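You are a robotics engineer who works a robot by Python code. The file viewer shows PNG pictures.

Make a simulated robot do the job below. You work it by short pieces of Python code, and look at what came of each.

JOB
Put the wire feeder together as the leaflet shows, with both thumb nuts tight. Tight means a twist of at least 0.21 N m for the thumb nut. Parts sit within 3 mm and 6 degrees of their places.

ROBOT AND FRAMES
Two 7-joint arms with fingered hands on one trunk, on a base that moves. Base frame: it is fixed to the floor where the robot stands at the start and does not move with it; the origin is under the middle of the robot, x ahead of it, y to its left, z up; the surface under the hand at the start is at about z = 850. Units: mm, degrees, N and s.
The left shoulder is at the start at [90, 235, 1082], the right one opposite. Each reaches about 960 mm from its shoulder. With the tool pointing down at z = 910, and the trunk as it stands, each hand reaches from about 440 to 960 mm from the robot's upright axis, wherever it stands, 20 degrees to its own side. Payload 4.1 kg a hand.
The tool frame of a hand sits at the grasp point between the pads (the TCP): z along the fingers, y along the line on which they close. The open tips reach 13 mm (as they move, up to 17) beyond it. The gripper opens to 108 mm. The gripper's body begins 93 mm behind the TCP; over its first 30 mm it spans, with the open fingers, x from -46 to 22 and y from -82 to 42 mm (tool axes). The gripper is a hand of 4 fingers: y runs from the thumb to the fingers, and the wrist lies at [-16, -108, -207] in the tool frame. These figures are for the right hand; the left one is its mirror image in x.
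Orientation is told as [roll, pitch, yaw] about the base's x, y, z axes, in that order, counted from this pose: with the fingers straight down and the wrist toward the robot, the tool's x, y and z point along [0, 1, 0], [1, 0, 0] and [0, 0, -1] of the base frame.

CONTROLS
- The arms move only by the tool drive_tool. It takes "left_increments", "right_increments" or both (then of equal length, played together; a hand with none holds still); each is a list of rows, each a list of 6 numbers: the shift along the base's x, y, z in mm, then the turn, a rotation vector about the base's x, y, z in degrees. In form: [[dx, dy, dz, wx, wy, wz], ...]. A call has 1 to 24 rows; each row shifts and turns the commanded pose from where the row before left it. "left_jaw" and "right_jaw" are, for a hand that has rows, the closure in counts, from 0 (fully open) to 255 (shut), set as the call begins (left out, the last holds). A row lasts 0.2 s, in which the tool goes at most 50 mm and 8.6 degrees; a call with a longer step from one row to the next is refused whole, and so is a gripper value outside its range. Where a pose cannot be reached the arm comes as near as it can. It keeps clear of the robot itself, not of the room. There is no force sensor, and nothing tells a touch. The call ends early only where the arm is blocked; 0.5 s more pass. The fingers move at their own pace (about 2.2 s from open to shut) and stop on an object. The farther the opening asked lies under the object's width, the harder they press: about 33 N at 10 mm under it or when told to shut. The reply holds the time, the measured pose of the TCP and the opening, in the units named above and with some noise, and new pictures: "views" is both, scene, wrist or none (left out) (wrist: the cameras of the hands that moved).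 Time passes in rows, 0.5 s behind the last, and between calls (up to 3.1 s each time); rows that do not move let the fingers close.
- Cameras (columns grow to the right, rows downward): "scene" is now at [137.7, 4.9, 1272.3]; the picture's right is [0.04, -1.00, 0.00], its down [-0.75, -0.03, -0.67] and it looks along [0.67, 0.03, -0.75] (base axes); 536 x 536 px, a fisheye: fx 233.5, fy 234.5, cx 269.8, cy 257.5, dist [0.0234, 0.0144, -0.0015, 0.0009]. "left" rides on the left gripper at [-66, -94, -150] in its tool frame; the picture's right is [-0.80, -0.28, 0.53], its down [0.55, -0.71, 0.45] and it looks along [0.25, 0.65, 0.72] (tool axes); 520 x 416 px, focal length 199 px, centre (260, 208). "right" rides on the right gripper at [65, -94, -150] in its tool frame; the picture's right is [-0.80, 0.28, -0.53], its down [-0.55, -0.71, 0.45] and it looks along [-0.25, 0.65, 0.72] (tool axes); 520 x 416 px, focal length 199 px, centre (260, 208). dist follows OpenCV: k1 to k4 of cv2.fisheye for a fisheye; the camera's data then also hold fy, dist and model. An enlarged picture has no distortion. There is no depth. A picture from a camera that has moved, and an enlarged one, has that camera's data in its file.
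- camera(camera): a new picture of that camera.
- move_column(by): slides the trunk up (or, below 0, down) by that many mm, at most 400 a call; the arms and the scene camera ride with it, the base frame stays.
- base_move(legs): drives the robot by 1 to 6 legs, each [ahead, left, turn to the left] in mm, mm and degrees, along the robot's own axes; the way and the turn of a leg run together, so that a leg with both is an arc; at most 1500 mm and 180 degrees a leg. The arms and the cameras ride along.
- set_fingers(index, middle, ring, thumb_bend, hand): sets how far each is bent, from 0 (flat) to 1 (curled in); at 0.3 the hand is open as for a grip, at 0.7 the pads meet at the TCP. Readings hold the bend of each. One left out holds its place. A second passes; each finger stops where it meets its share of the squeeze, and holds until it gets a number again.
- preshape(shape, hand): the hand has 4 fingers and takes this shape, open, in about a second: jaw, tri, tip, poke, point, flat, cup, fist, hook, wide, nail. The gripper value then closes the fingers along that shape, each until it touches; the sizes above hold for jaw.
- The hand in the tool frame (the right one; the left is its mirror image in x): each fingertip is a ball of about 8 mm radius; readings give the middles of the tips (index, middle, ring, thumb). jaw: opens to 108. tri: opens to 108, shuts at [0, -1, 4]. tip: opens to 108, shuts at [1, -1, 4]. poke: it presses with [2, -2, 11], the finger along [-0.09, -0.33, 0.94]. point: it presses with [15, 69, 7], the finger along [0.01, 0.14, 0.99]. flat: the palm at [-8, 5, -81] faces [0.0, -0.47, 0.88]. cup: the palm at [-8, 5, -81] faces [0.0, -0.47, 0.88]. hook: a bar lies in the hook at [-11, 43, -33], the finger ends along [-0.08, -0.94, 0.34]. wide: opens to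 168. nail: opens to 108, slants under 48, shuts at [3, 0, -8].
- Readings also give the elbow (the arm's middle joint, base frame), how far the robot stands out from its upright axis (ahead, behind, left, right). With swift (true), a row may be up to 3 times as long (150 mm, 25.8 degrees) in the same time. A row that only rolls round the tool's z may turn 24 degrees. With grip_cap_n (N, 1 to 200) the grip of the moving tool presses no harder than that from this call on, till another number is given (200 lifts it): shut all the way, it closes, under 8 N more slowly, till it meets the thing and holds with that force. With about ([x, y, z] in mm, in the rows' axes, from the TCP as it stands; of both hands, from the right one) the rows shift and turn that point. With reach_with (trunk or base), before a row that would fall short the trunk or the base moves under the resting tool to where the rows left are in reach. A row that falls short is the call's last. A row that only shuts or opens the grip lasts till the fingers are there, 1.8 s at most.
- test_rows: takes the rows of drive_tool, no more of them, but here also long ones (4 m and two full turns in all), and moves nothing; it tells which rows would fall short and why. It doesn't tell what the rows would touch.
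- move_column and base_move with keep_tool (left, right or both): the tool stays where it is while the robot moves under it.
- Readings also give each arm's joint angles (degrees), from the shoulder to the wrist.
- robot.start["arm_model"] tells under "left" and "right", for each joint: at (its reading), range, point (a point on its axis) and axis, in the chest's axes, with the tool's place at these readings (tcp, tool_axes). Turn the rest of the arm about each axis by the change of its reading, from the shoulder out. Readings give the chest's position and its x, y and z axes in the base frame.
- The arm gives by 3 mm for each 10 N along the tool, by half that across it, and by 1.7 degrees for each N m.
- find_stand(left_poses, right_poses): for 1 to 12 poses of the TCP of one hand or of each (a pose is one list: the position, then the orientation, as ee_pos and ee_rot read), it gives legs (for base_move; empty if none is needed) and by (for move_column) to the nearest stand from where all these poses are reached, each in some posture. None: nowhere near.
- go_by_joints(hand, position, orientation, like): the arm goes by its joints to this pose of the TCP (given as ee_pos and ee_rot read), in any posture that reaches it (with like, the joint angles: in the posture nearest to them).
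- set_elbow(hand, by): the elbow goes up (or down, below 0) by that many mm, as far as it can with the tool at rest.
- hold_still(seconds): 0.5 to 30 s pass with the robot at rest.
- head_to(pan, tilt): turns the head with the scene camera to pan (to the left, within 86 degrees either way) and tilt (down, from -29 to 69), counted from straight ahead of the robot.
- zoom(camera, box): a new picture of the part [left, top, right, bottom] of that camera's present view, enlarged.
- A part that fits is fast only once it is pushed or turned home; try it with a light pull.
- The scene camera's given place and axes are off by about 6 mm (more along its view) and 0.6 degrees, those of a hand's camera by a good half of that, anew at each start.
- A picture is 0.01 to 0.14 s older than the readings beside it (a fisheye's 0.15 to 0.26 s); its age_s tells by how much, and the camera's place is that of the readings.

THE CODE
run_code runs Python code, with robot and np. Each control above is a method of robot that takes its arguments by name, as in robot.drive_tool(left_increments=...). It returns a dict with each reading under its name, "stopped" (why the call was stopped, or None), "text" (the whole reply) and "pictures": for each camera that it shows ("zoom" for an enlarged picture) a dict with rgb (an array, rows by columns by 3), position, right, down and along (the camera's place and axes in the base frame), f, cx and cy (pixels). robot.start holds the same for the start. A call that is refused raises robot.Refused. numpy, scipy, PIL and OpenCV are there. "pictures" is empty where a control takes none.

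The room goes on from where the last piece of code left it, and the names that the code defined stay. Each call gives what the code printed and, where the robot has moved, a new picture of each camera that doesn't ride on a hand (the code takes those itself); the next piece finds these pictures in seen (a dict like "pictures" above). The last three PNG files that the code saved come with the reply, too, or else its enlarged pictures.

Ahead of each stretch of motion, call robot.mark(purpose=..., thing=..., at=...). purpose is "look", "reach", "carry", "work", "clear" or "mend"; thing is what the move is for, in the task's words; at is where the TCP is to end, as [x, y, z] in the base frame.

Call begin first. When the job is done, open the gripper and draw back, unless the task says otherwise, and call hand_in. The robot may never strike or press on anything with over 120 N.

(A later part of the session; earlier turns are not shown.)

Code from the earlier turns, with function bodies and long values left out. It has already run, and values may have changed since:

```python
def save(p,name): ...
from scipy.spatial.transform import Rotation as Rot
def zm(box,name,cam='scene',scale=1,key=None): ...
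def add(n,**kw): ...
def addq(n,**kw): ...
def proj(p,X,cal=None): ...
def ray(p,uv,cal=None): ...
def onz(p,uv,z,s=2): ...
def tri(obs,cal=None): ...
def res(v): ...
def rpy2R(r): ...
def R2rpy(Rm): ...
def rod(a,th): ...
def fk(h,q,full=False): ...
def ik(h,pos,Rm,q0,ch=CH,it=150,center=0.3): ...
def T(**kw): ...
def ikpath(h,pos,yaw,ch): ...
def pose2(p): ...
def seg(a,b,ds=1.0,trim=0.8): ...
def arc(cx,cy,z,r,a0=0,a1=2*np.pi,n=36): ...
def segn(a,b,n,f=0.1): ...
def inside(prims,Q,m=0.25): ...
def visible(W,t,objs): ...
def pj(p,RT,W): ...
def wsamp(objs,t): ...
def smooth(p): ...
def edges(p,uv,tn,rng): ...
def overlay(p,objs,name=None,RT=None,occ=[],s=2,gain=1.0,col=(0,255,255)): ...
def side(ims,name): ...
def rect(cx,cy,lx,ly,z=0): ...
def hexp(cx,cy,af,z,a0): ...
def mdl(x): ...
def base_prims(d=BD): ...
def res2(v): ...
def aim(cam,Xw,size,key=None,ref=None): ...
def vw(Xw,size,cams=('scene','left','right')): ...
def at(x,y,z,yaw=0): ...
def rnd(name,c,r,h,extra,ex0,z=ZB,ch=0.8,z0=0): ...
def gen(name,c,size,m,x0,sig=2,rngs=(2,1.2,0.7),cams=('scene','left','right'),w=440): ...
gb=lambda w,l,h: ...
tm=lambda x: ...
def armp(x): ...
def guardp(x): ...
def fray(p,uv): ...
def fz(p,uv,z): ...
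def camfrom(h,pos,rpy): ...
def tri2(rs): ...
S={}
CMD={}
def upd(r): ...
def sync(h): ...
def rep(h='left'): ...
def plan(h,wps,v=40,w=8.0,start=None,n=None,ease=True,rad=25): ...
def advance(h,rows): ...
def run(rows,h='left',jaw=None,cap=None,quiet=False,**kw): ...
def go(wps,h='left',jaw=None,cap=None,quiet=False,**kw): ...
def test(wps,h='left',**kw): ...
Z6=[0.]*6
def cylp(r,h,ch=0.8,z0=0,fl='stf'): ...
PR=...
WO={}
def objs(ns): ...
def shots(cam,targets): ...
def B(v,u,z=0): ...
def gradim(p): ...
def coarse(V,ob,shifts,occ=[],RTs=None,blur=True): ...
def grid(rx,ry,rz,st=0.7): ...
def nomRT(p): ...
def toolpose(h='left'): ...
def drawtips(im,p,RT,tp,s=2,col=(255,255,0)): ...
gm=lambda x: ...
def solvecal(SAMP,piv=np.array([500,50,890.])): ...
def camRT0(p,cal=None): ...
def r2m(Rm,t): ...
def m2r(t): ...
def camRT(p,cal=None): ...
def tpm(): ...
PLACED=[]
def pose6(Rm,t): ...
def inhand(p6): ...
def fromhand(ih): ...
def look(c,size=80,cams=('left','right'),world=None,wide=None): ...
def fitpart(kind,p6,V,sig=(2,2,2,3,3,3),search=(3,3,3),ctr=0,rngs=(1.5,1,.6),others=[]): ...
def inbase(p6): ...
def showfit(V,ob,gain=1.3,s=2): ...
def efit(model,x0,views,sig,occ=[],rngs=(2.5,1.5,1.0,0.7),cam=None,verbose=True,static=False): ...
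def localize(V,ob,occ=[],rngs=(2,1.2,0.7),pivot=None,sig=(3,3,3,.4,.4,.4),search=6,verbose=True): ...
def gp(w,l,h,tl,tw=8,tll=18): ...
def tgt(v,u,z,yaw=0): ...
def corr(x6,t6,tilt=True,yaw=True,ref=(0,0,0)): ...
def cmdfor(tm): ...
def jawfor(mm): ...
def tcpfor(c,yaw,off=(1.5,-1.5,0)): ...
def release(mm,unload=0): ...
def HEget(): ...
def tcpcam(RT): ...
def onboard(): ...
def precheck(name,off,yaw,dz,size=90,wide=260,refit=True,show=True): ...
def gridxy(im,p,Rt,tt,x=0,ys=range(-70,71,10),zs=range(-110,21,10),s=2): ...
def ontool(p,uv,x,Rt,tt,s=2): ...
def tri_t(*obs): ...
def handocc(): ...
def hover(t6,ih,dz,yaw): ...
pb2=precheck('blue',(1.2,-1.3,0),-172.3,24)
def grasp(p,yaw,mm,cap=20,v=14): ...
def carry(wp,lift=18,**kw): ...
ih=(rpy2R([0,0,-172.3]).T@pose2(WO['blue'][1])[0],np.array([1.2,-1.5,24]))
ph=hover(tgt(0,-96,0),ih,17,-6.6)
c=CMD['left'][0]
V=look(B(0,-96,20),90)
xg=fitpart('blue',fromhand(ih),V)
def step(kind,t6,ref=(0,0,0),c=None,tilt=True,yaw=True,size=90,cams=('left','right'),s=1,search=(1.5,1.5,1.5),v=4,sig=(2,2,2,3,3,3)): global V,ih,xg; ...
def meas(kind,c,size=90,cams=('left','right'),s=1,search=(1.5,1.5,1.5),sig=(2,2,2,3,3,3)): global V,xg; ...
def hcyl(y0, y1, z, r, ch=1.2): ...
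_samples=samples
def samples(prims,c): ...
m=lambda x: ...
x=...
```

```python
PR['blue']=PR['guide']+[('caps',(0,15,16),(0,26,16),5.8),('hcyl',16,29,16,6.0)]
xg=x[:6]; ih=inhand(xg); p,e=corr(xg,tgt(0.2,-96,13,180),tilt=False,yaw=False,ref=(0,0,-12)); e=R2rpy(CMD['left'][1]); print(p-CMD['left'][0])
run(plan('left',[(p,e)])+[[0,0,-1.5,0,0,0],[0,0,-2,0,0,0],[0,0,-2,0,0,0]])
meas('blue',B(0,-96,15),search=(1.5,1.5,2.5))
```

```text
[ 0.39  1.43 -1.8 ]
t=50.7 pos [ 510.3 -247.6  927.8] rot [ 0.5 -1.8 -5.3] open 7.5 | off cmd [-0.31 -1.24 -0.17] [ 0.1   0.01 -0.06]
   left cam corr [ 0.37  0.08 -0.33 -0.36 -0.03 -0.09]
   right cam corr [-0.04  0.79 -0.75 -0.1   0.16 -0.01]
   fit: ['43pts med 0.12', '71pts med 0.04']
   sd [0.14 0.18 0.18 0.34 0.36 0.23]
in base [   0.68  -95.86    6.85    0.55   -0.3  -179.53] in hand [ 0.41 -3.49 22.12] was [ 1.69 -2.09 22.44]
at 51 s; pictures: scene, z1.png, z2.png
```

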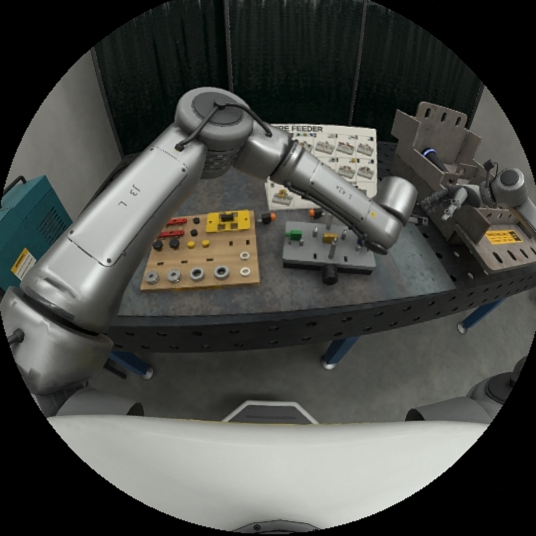

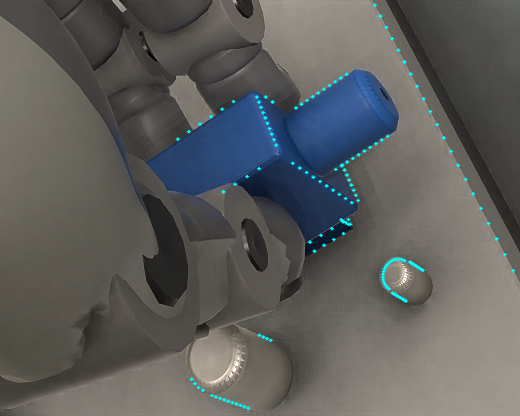

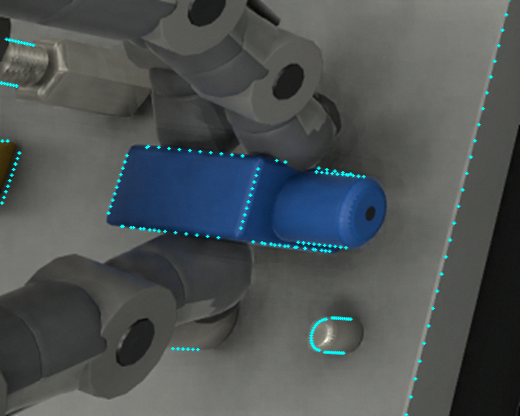

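```python
ih=inhand(xg)
robot.mark(purpose='work',thing='blue guide',at=(np.array(S['left_ee_pos'])-[0,0,7]).tolist())
run([[-0.4,0,-3.5,0,0,0],[0,0,-3.5,0,0,0],[0,0,-3.5,0,0,0],Z6])
meas('blue',B(0,-96,15),search=(1,1,2))
def release(mm,unload=0):
    if unload: run([[0,0,unload,0,0,0]],jaw=jawfor(mm),quiet=True)
    if not unload or S['left_opening']<mm-4: run([Z6],jaw=jawfor(mm),quiet=True)
    print('opening',S['left_opening'])
OFF=np.array([-1.5,-1.8,1.5])
pb=cmdfor(tcpfor(WO['ring0'][1][:3]+[0,0,14.2],-15,(0.7,-1.8,0))); print(pb)
c=CMD['left'][0]
wp=[(c+[0,0,80],-6),((500,-60,995),-10),(pb+[0,-10,85],-15),(pb+[0,0,26],-15)]
test(wp,v=42,w=8.3,rad=30)
```

```text
t=52.0 pos [ 508.7 -248.   922. ] rot [ 0.5 -1.8 -5.3] open 7.9 | off cmd [-1.51 -1.64  4.53] [ 0.1   0.01 -0.06]
   left cam corr [ 0.2  -0.37 -0.12 -0.27  0.02 -0.02]
   right cam corr [ 0.01  0.93 -0.81 -0.08  0.15 -0.02]
   fit: ['43pts med 0.11', '70pts med 0.07']
   sd [0.17 0.18 0.19 0.36 0.44 0.26]
in base [   0.1   -95.66   -0.      0.25    0.29 -178.66] in hand [ 1.13 -2.55 23.22] was [ 0.41 -3.49 22.12]
[478.77  86.24 883.03]
12 every row is in reach
left fingertips at the last pose, as now bent (base frame): [[486.0, 73.0, 906.0], [490.0, 93.0, 906.0], [481.0, 112.0, 981.0], [464.0, 89.0, 907.0]]
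at 52 s; pictures: scene, z1.png, z2.png
```

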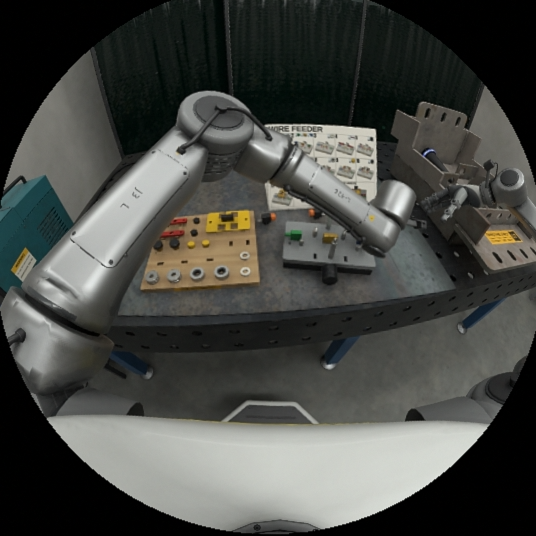

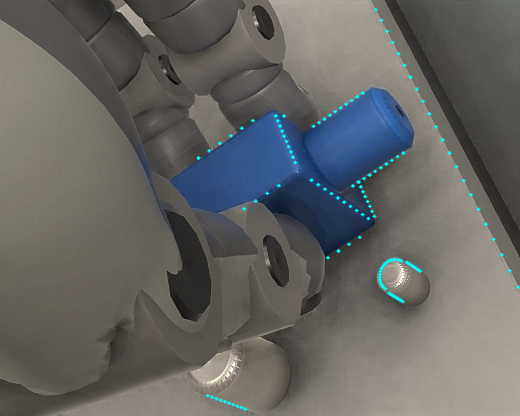

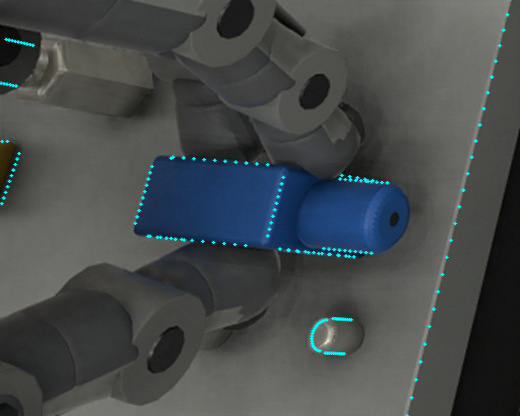

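```python
WO['blue']=('blue',tgt(0,-96,0,180)); PLACED.append('blue')
robot.mark(purpose='clear',thing='blue guide',at=[509,-248,1000])
release(21,unload=3.5)
robot.mark(purpose='reach',thing='spacer ring',at=pb.tolist())
c=CMD['left'][0]
wp=[(c+[0,0,80],-6),((500,-60,995),-10),(pb+[0,-10,85],-15),(pb+[0,0,24],-15)]
run(plan('left',wp,v=42,w=8.3,rad=30)+[Z6])
pb2=precheck('ring0',(0.3,-0.4,0),-15,14.2); print(pb,pb2)
```

```text
opening 20.7
t=56.4 pos [478.   84.1 906.4] rot [  0.4   0.  -15. ] open 20.7 | off cmd [-0.77 -2.14 -0.63] [ 0.39 -0.1   0.  ]
   fit: ['57pts med 0.12', '281pts med 0.11']
   corr [-1.29  0.61 -0.34 -0.02  0.17  0.04] tcp by camera [480.83  83.76 904.22] [  0.29   0.16 -14.88] by reading [481.3   84.05 903.67]
   fit: ['51pts med 0.11']
   part shift [ 0.07  0.07 -0.  ]
[478.77  86.24 883.03] [477.33  87.7  885.13]
at 56 s; pictures: scene, z1.png
```

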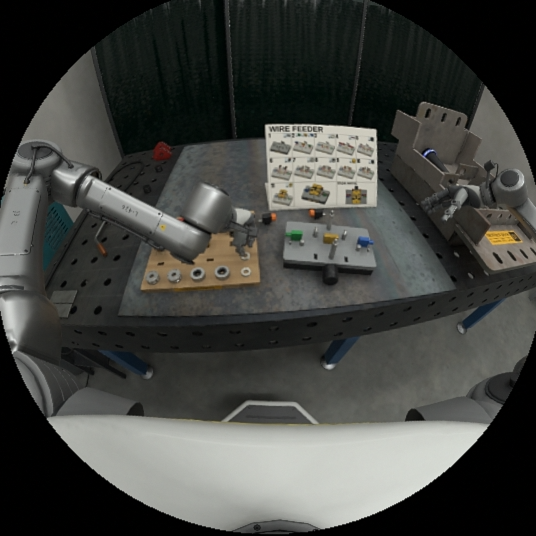

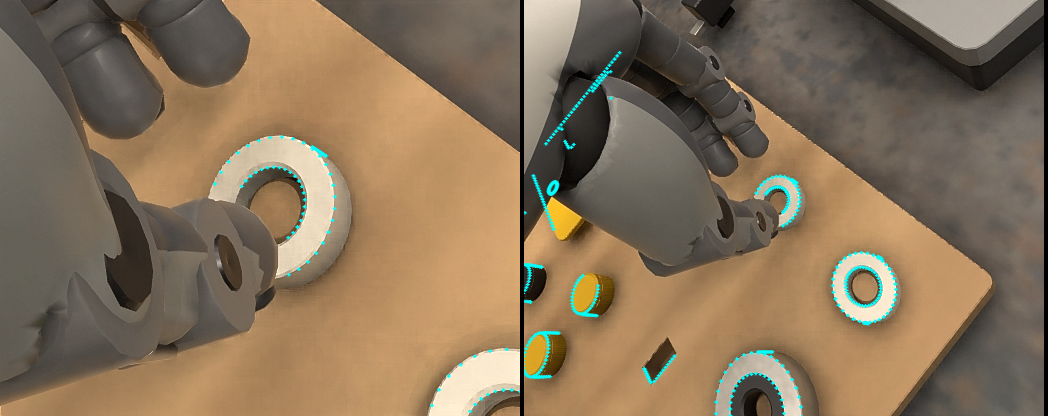

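```python
c=CMD['left'][0]; go([([pb2[0],pb2[1],(c[2]+pb2[2])/2],-15),(pb2-[0,0,0.5],-15)],jaw=jawfor(35),v=10,rad=5)
print(S['left_fingertips'])
pb3=precheck('ring0',(0.3,-0.4,0),-15,14.2); print(pb3-CMD['left'][0])
a=shots('right',[(WO['ring0'][1][:3]+[0,0,10],90)])[0]; overlay(a,[],'z2.png',gain=1.3)
a=shots('scene',[(WO['ring0'][1][:3]+[0,0,10],90)])[0]; overlay(a,[],'z3.png',gain=1.3);
```

```text
t=57.5 pos [475.7  86.2 886.5] rot [  0.4   0.1 -15. ] open 33.7 | off cmd [-1.63 -1.5   1.87] [ 0.41 -0.01 -0.  ]
[[-9.0, 24.8, 4.7], [9.6, 25.3, 3.9], [26.5, -7.0, -59.9], [1.7, -25.4, 3.1]]
   fit: ['84pts med 0.09', '270pts med 0.12']
   corr [-0.96  0.48 -1.31 -0.09  0.26  0.06] tcp by camera [478.38  85.27 882.96] [  0.24   0.25 -14.88] by reading [479.    86.17 883.77]
   fit: ['80pts med 0.12']
   part shift [0.09 0.07 0.  ]
[ 1.03 -0.04 -1.32]
at 58 s; pictures: scene, z1.png, z2.png, z3.png
```

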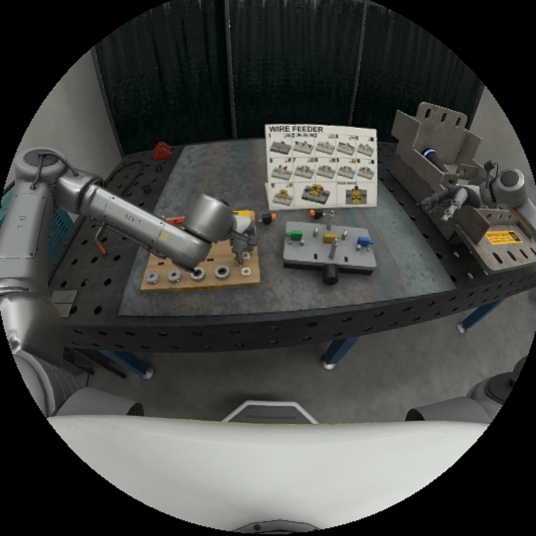

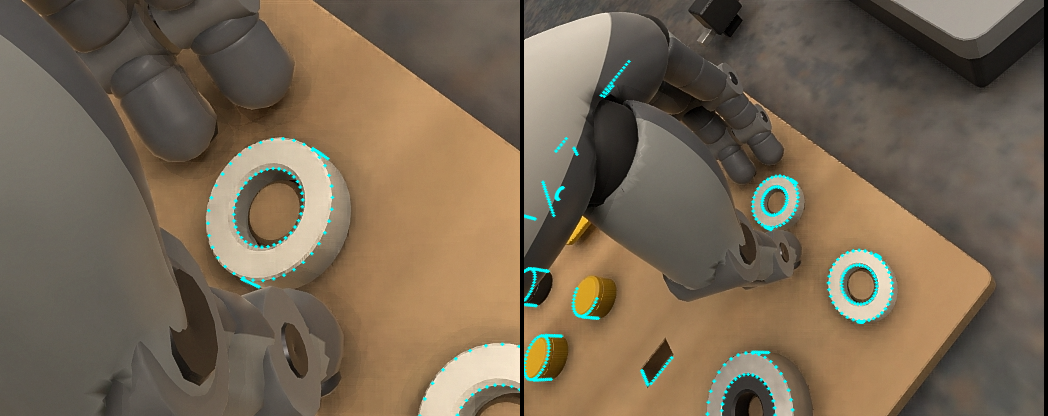

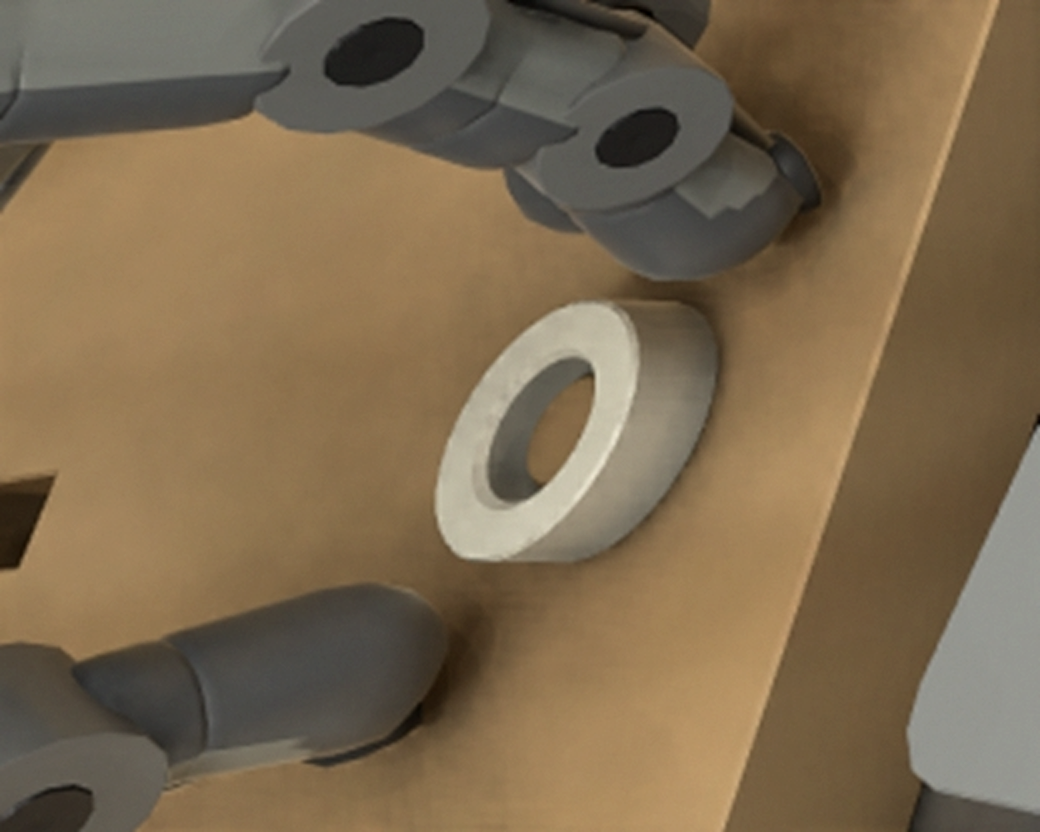

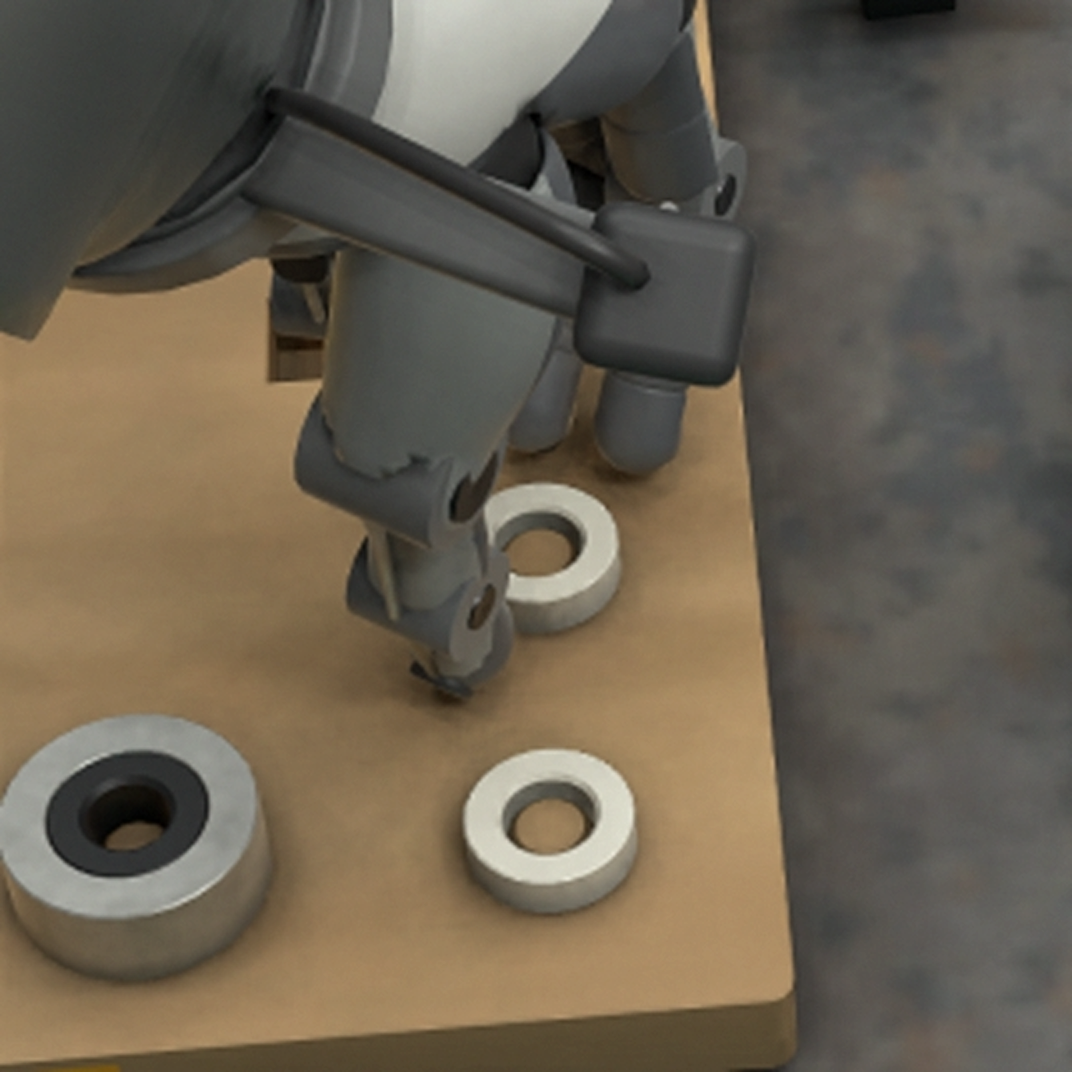

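```python
run([[1.0,0,-2.3,0,0,0]],quiet=False)
run([Z6],jaw=255,cap=8); print(S['left_fingertips'])
def snap(c,size=80,cams=('left','right'),name='z1.png',gain=1.3):
    side([overlay(shots(k,[(c,size)])[0],[],s=1,gain=gain) for k in cams],name)
snap(WO['ring0'][1][:3]+[0,0,6])
ih=(rpy2R([0,0,-15]).T,np.array([0.3,-0.4,13.2]))
robot.mark(purpose='carry',thing='spacer ring',at=B(20,-42,14).tolist())
run([[0,0,6,0,0,0],[0,0,9,0,0,0]]); print(S['left_fingertips'])
snap(WO['ring0'][1][:3]+[0,0,20],name='z2.png')
```

```text
t=58.1 pos [476.6  86.  885.4] rot [  0.4   0.1 -15. ] open 34.3 | off cmd [-1.73 -1.7   3.07] [ 0.41 -0.01 -0.  ]
t=58.8 pos [476.6  86.1 885.8] rot [  0.3   0.2 -15.2] open 22.0 | off cmd [-1.73 -1.6   3.47] [ 0.34  0.11 -0.2 ]
[[-9.7, 18.8, 4.1], [9.0, 17.7, 4.3], [26.5, -7.0, -59.9], [0.5, -23.4, 3.8]]
t=59.8 pos [477.1  87.1 898.4] rot [  0.4   0.  -15.2] open 17.6 | off cmd [-1.23 -0.6   1.07] [ 0.39 -0.1  -0.2 ]
[[-8.6, 15.1, 3.7], [9.9, 11.3, 3.6], [26.9, -7.0, -64.7], [-0.3, -16.1, 3.1]]
at 60 s; pictures: scene, z1.png, z2.png
```

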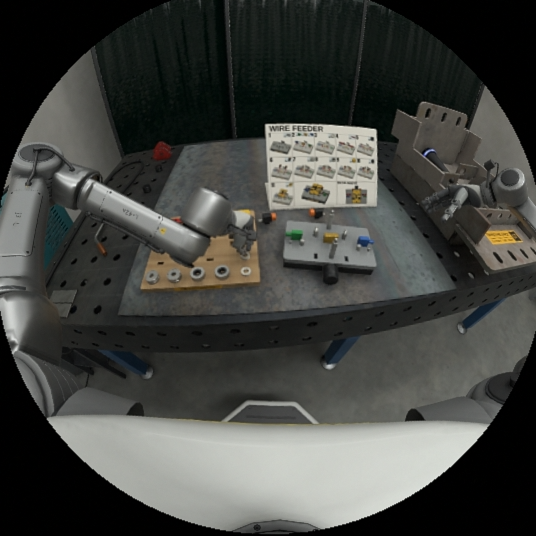

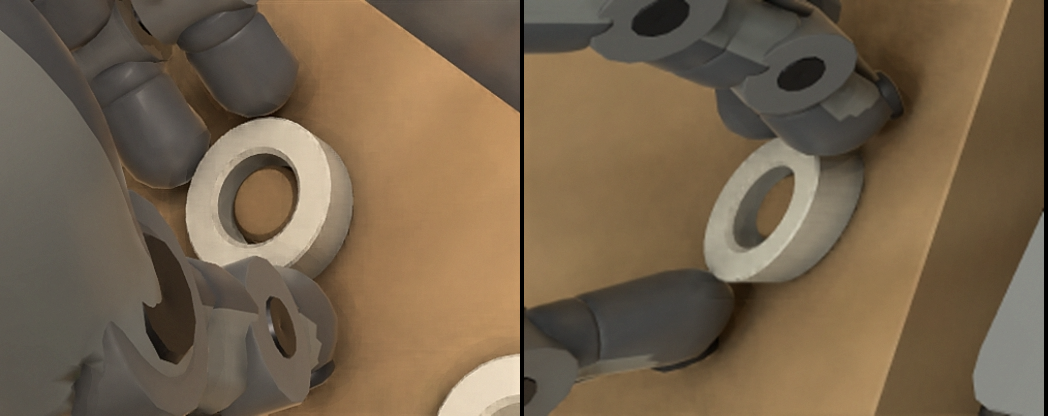

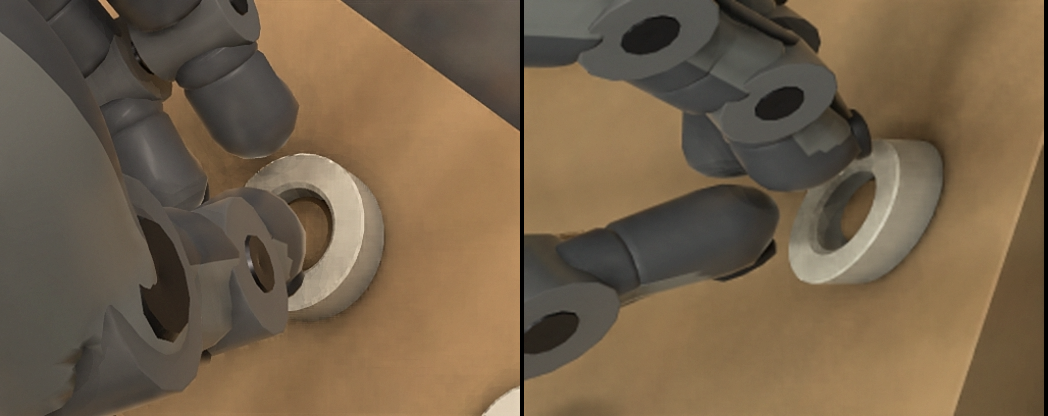

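```python
robot.mark(purpose='mend',thing='spacer ring',at=[477,86,880])
r=upd(robot.preshape(shape='nail',hand='left')); print(S['left_fingertips'],S['left_opening'],S['left_ee_pos'])
run([Z6],jaw=jawfor(37),cap=200); print(S['left_fingertips'],S['left_bend'])
snap(WO['ring0'][1][:3]+[0,0,25],size=120,name='z2.png',cams=('left','right','scene'))
```

```text
[[-1.0, 56.5, 5.4], [10.2, -6.2, -47.4], [27.1, -8.7, -60.1], [7.0, -59.2, 3.3]] 105.9 [477.2, 87.1, 898.3]
t=63.4 pos [477.2  87.1 898.2] rot [  0.4   0.  -15.2] open 36.9 | off cmd [-1.13 -0.6   0.87] [ 0.39 -0.1  -0.2 ]
[[-1.6, 25.9, -7.9], [9.4, -3.9, -51.7], [27.1, -8.7, -60.1], [1.3, -27.9, -8.9]] [0.64, 0.93, 0.95, 0.3]
at 63 s; pictures: scene, z2.png
```

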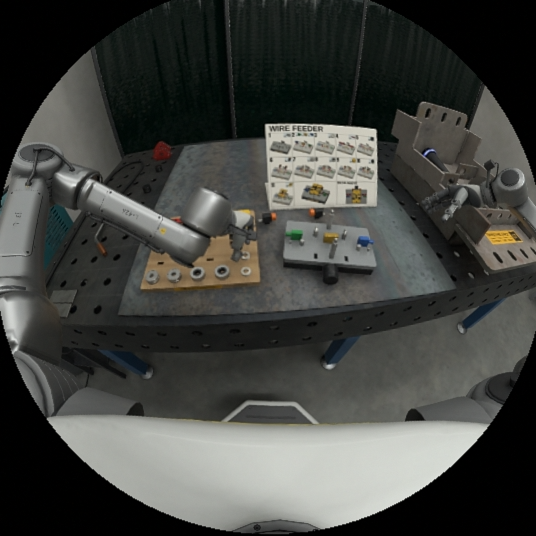

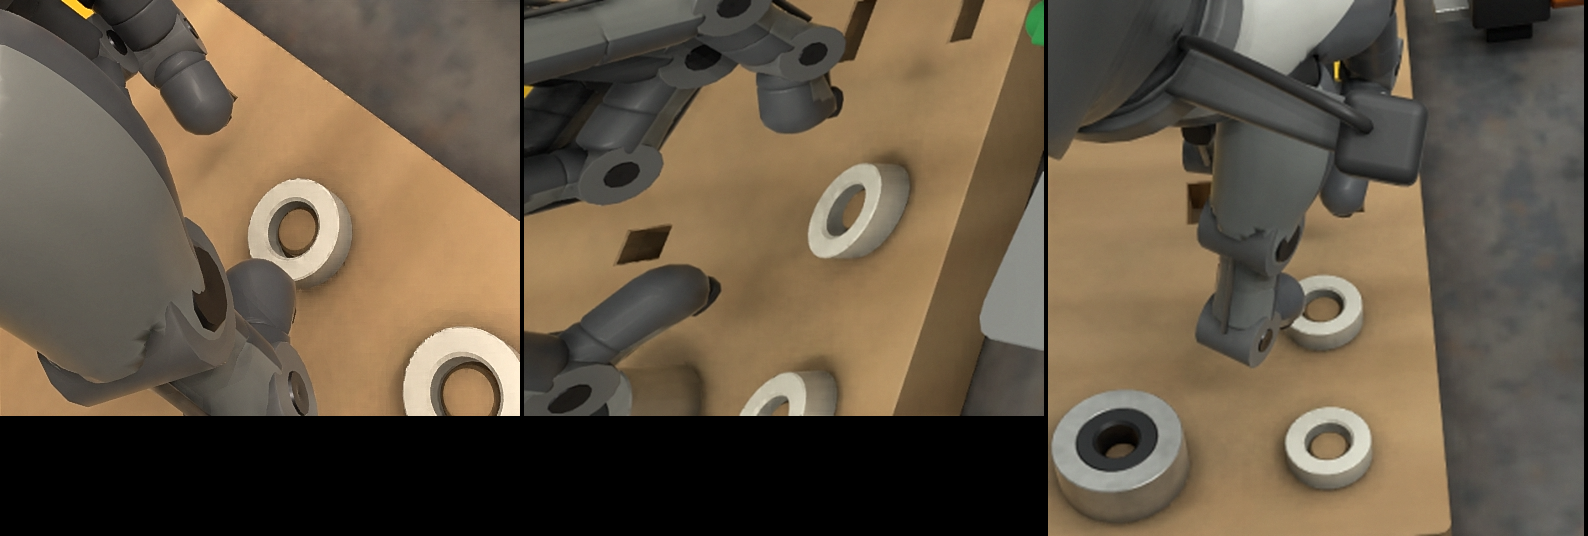

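```python
def handocc():
    t=np.array(S['left_fingertips']); o=[]; nail=S['left_shape']=='nail' and t[0][2]<-3
    if nail:
        a=t[0]; th=t[3]
        o+=[('caps',a,a+[-1,16,-5],8.6),('caps',a+[-1,16,-5],a+[-3,24,-32],10),('caps',a+[-3,24,-32],[-10,30,-90],10.5),('caps',th,th+[0,-20,-12],9.2),('caps',th+[0,-20,-12],th+[2,-14,-48],11.5),('caps',th+[2,-14,-48],[-3,-38,-95],19)]
    else:
        for i in (0,1,2):
            if t[i][2]>-25: o+=[('caps',t[i],t[i]+[0,9,-14],8.4),('caps',t[i]+[0,9,-14],t[i]+[-1,21,-39],10),('caps',t[i]+[-1,21,-39],[t[i][0]*1.2,28,-90],10.5)]
        th=t[3]; o+=[('caps',th,th+[0,-10.5,-20],9.2),('caps',th+[0,-10.5,-20],th+[2,-18,-52],11.5),('caps',th+[2,-18,-52],[-3,-38,-95],19)]
    o+=[('caps',[15,-5,-95],[15,-70,-170],36)]
    return [(o,tpm())]
pb3=precheck('ring0',(-0.2,-1.0,0),-15,1.8); print(pb3-CMD['left'][0])
c=CMD['left'][0]; go([([pb3[0],pb3[1],(c[2]+pb3[2])/2],-15),(pb3,-15)],v=10,rad=5)
pb4=precheck('ring0',(-0.2,-1.0,0),-15,1.8); print(pb4-CMD['left'][0],S['left_fingertips'])
a=shots('right',[(WO['ring0'][1][:3]+[0,0,8],90)])[0]; overlay(a,[],'z2.png',gain=1.3);
```

```text
fit: ['64pts med 0.12', '262pts med 0.12']
   corr [-0.94 -0.73  0.33 -0.29  0.09 -0.04] tcp by camera [479.7   85.28 895.58] [  0.05   0.09 -14.93] by reading [480.49  87.06 895.48]
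   fit: ['63pts med 0.08']
   part shift [-0.12  0.16 -0.  ]
[  0.21   0.37 -25.88]
t=64.6 pos [477.6  86.6 873.5] rot [  0.4   0.  -15.2] open 37.5 | off cmd [-0.94 -1.47  2.04] [ 0.39 -0.1  -0.2 ]
   fit: ['81pts med 0.16', '236pts med 0.11']
   corr [-2.02 -1.34  0.76 -0.39  0.11 -0.06] tcp by camera [478.74  85.03 871.12] [  0.02  -0.01 -14.94] by reading [480.9   86.59 870.78]
   fit: ['76pts med 0.05']
   part shift [-0.06  0.15 -0.  ]
[ 1.23  0.62 -1.3 ] [[-1.6, 25.9, -7.9], [9.4, -3.9, -51.7], [27.1, -8.7, -60.1], [1.3, -27.9, -8.9]]
at 65 s; pictures: scene, z1.png, z2.png
```

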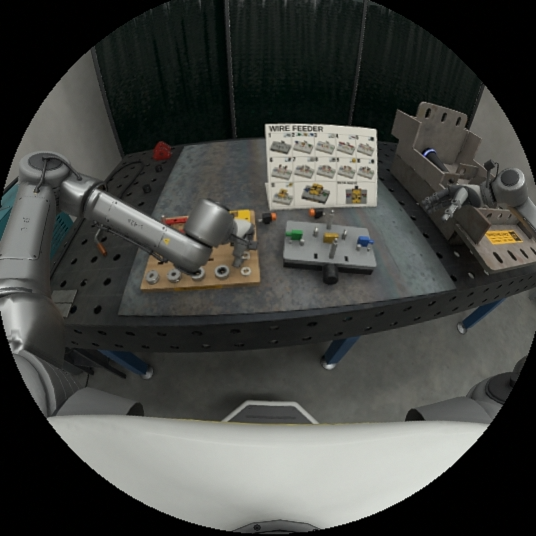

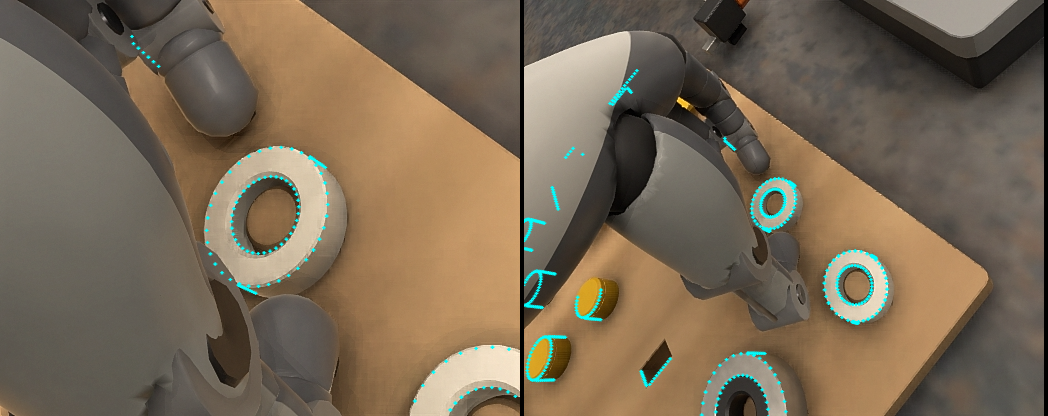

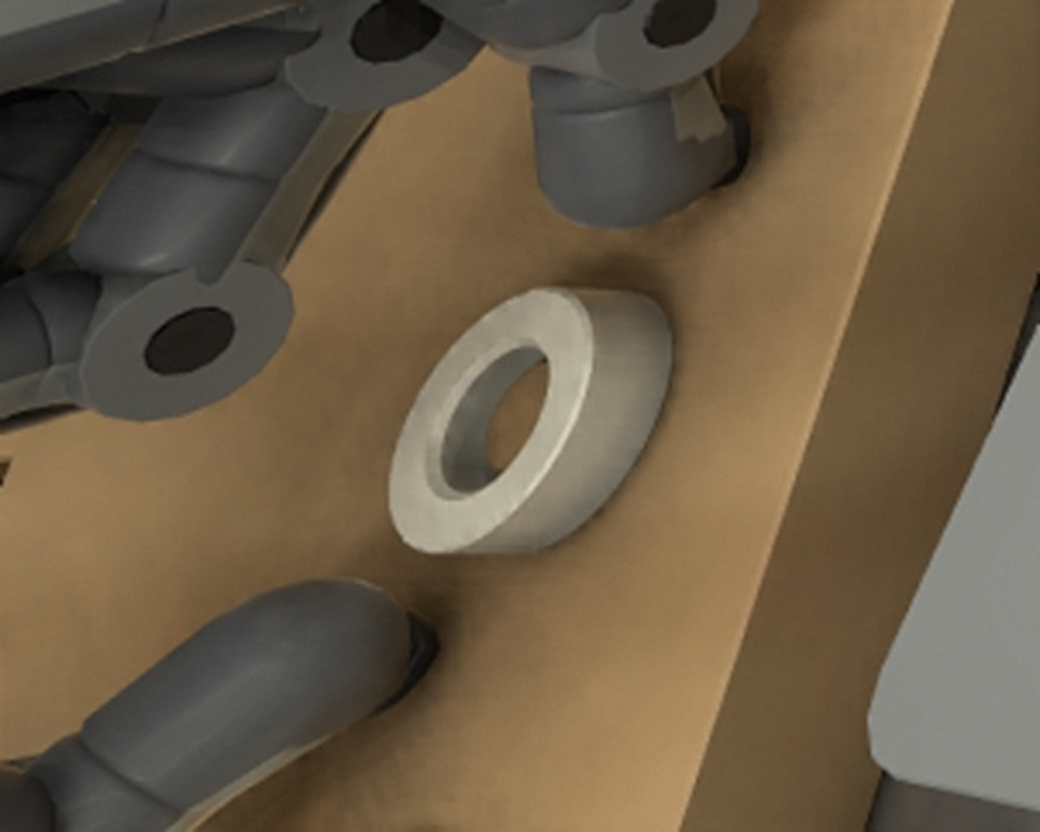

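```python
run([[1.1,0.5,-1.8,0,0,0]])
run([Z6],jaw=255,cap=5); print(S['left_fingertips'])
snap(WO['ring0'][1][:3]+[0,0,6],name='z1.png')
```

```text
t=65.2 pos [478.2  87.4 870.3] rot [  0.4  -0.1 -15.3] open 37.4 | off cmd [-1.44 -1.17  0.64] [ 0.36 -0.2  -0.3 ]
t=65.9 pos [479.7  86.1 872.4] rot [  0.4  -0.2 -15.1] open 26.4 | off cmd [ 0.06 -2.47  2.74] [ 0.33 -0.3  -0.1 ]
[[-2.4, 20.2, -7.6], [9.4, -3.9, -51.7], [27.1, -8.7, -60.1], [0.8, -21.9, -10.0]]
at 66 s; pictures: scene, z1.png
```

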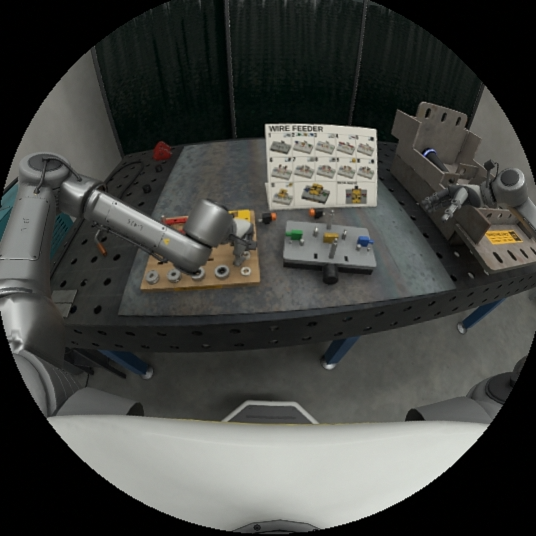

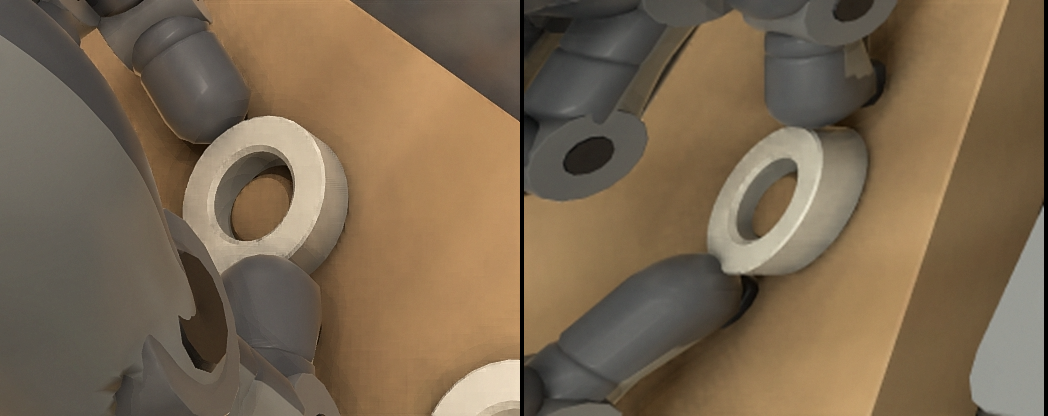

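```python
run([Z6,Z6]); print(S['left_fingertips'])
snap(WO['ring0'][1][:3]+[0,0,6],name='z1.png')
```

```text
t=66.9 pos [479.   88.4 872.4] rot [  0.4  -0.1 -15.1] open 23.3 | off cmd [-0.64 -0.17  2.74] [ 0.36 -0.2  -0.1 ]
[[-2.5, 17.2, -8.2], [8.9, -3.8, -56.3], [27.0, -8.3, -66.1], [-0.3, -18.4, -9.9]]
at 67 s; pictures: scene, z1.png
```

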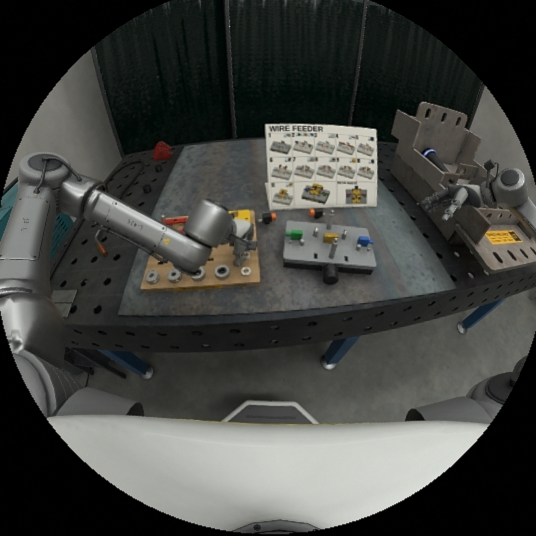

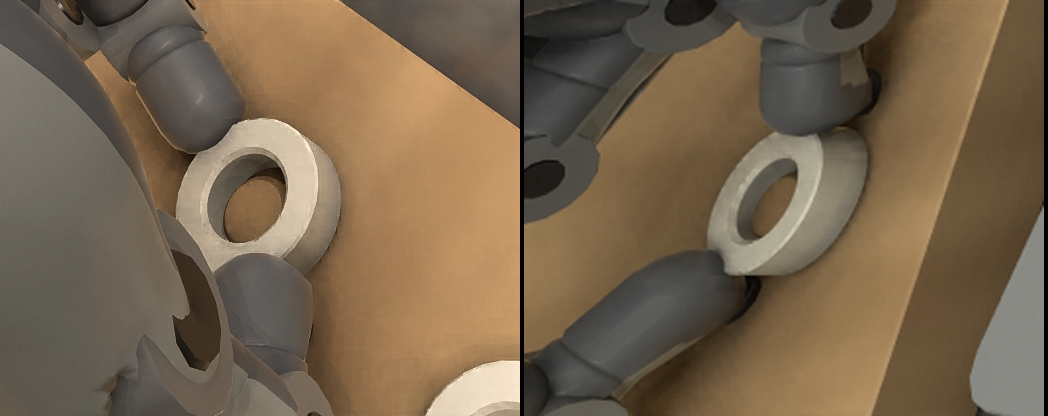

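```python
ih=inhand(WO['ring0'][1]); print(ih[1])
robot.mark(purpose='carry',thing='spacer ring',at=B(20,-42,2).tolist())
run([[0,0,8,0,0,0],[0,0,8,0,0,0]]); print(S['left_fingertips'])
snap(WO['ring0'][1][:3]+[0,0,20],name='z1.png')
```

```text
[-3.61 -2.44  2.04]
t=67.8 pos [477.   86.9 886. ] rot [  0.4   0.  -15. ] open 22.4 | off cmd [-2.64 -1.67  0.34] [ 0.39 -0.1   0.  ]
[[-1.8, 18.8, -7.6], [9.1, -4.5, -58.9], [26.8, -6.1, -67.2], [-0.3, -18.4, -9.9]]
at 68 s; pictures: scene, z1.png
```

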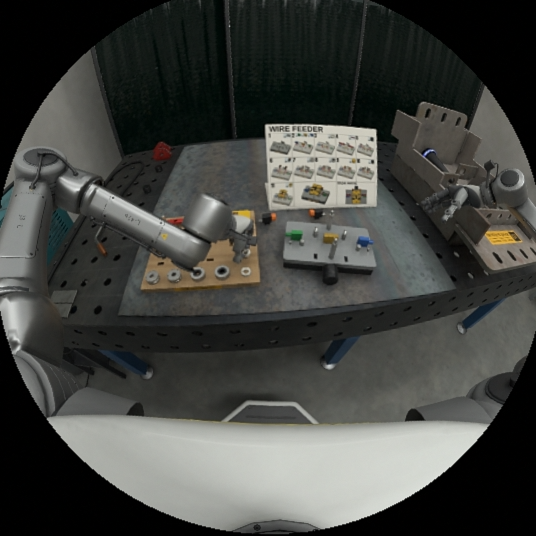

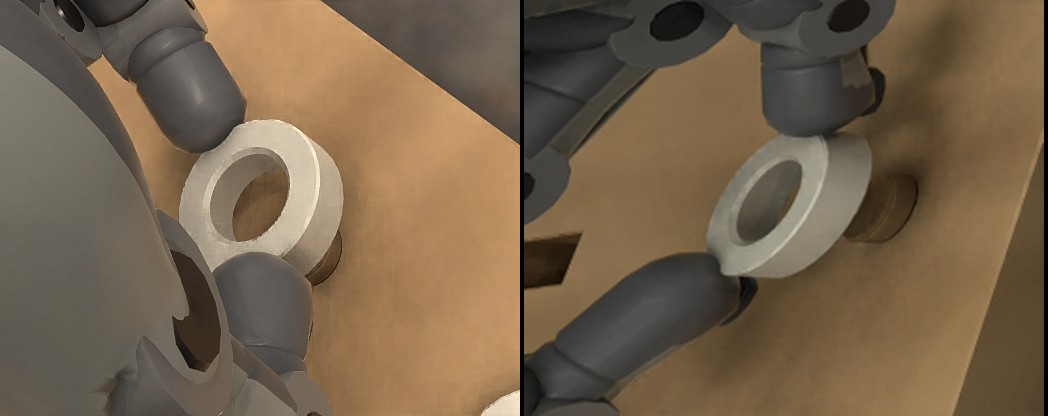

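```python
WO.pop('ring0'); ih=(rpy2R([0,0,-4.6]).T@Rot.from_euler('z',-4.6,degrees=True).as_matrix(),np.array([-1.8,-0.8,1.5]))
ph=hover(tgt(20,-42,0),ih,40,-4.6); c=CMD['left'][0]
run(plan('left',[([c[0],c[1],975],-14),([ph[0],ph[1]+50,988],-4.6),([ph[0],ph[1],985],-4.6),(ph,-4.6)],v=36,rad=35)+[Z6]); print(S['left_fingertips'])
PR['ring']=cylp(13.05,8,ch=0.8,fl='stfb')+[('circ',0,0,8,8.0)]
meas('ring',B(20,-42,38),size=80,s=2,search=(3,3,3),sig=(2,2,2,4,4,0.01))
```

```text
t=71.1 pos [ 532.7 -193.   940.1] rot [ 0.4  0.2 -4.7] open 20.2 | off cmd [-1.07 -1.9   1.45] [ 0.41  0.17 -0.1 ]
[[-2.2, 17.7, -8.2], [9.1, -2.9, -59.0], [26.8, -6.1, -67.2], [-0.2, -18.9, -8.1]]
   left cam corr [-0.79 -0.36 -0.77 -0.26  0.03 -0.17]
   right cam corr [-0.9  -0.03 -1.33 -0.05  0.01 -0.1 ]
   fit: ['60pts med 0.06', '53pts med 0.10']
   sd [0.14 0.12 0.14 0.56 0.82 0.01]
in base [ 19.91 -43.85  39.16   0.33  -0.93   0.07] in hand [-3.61 -1.33  2.26] was [-1.8 -0.8  1.5]
at 71 s; pictures: scene, z1.png, z2.png
```

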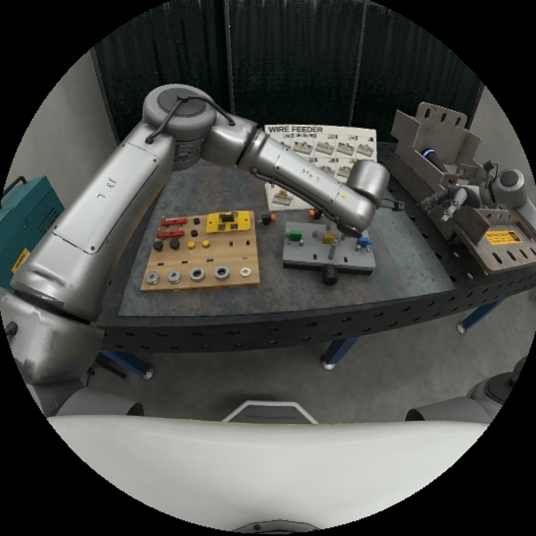

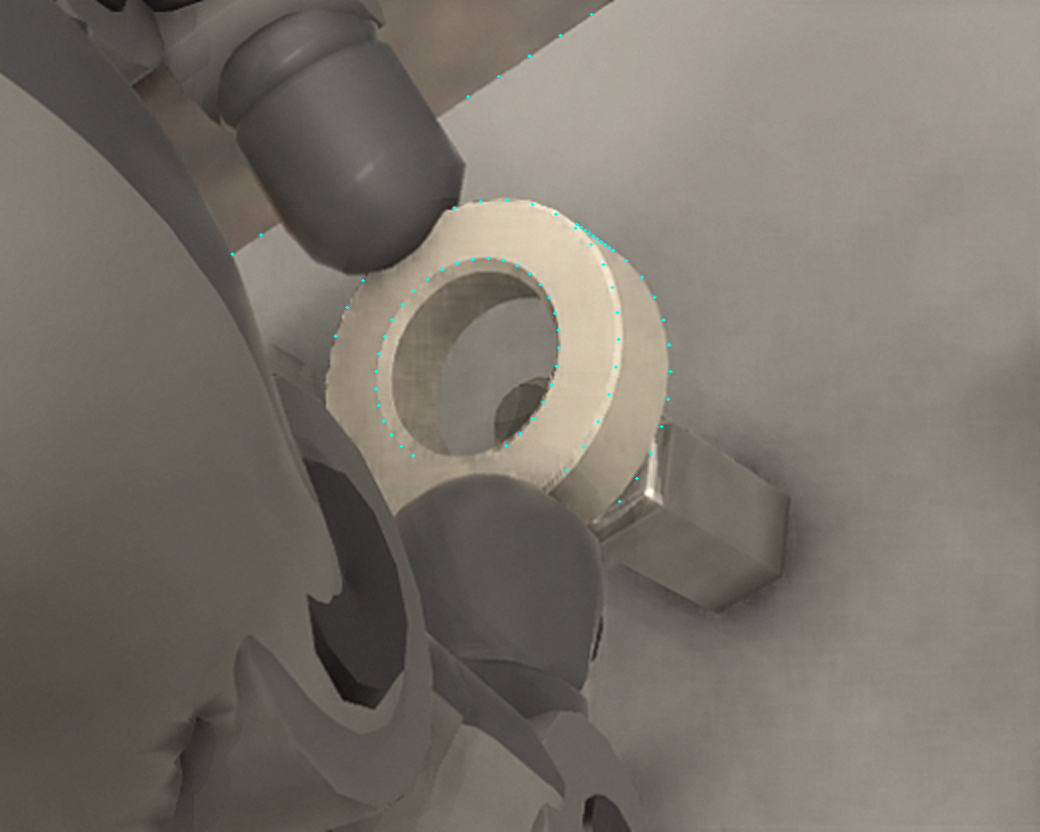

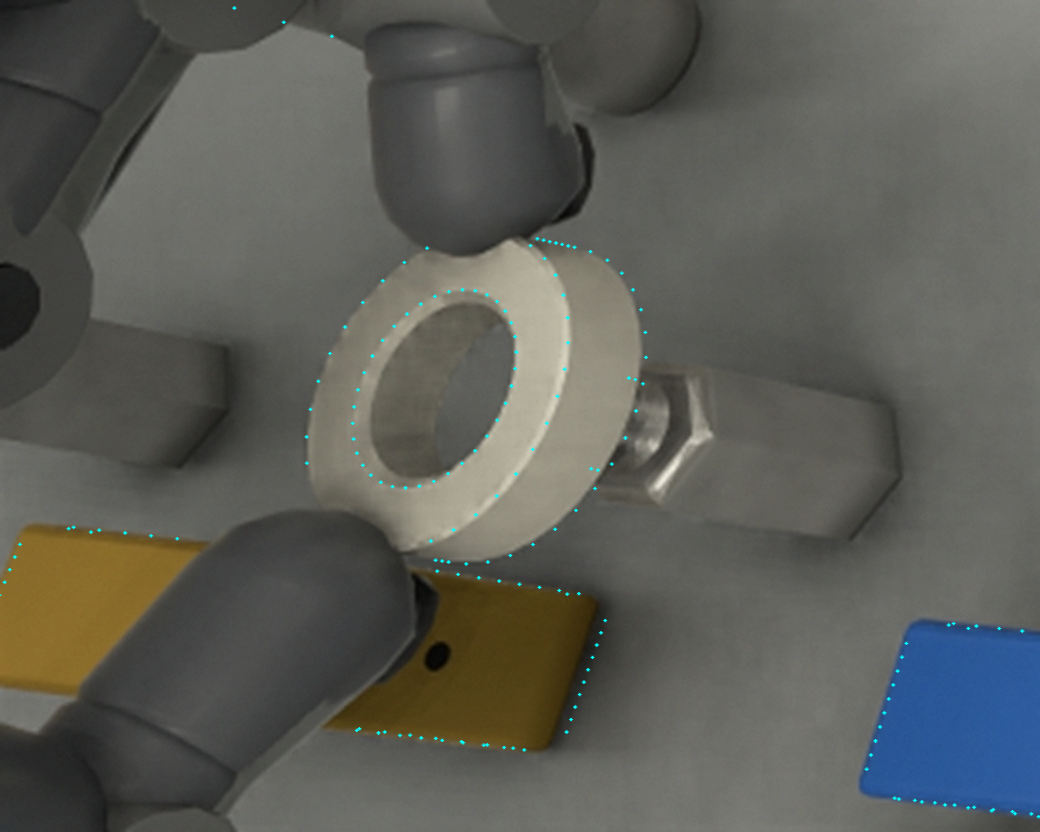

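```python
def look(c,size=80,cams=('left','right'),world=None,wide=None):
    out=[]; occ=handocc()+objs(PLACED); ob=objs(world or ['base'])
    for cam in cams:
        V=shots(cam,[(c,size)]+(wide or [(B(0,60),170),(B(0,-60),170)]))
        x=localize(V,ob,occ=occ,pivot=c,search=3.5,sig=(2,2,1.5,.25,.25,.25),rngs=(1.5,1,.6),verbose=False); print('  ',cam,'cam corr',x,'sd',efit.sd[:3])
        out.append(V[0]); look.all[cam]=V
    return out
look.all={}
RS=(2,2,2,4,4,0.01)
step('ring',tgt(20,-42,26.5),tilt=False,yaw=False,size=80,sig=RS,v=6)
```

```text
move [  0.24   1.84 -12.66] [ 0.   0.  -4.6]
t=72.2 pos [ 532.6 -190.6  925.9] rot [ 0.   0.1 -4.7] open 20.2 | off cmd [-1.41 -1.34 -0.09] [ 0.01  0.1  -0.1 ]
   left cam corr [-0.33  0.58 -1.56 -0.4   0.02 -0.12] sd [0.05 0.07 0.09]
   right cam corr [-0.86 -0.31 -0.88 -0.11  0.07  0.04] sd [0.04 0.22 0.25]
   fit: ['60pts med 0.08', '57pts med 0.08']
   sd [0.12 0.12 0.14 0.57 0.74 0.01]
in base [ 20.5  -41.55  26.05   0.21  -0.72   0.08] in hand [-3.69 -0.44  1.19] was [-3.61 -1.33  2.26]
at 72 s; pictures: scene, z1.png, z2.png
```

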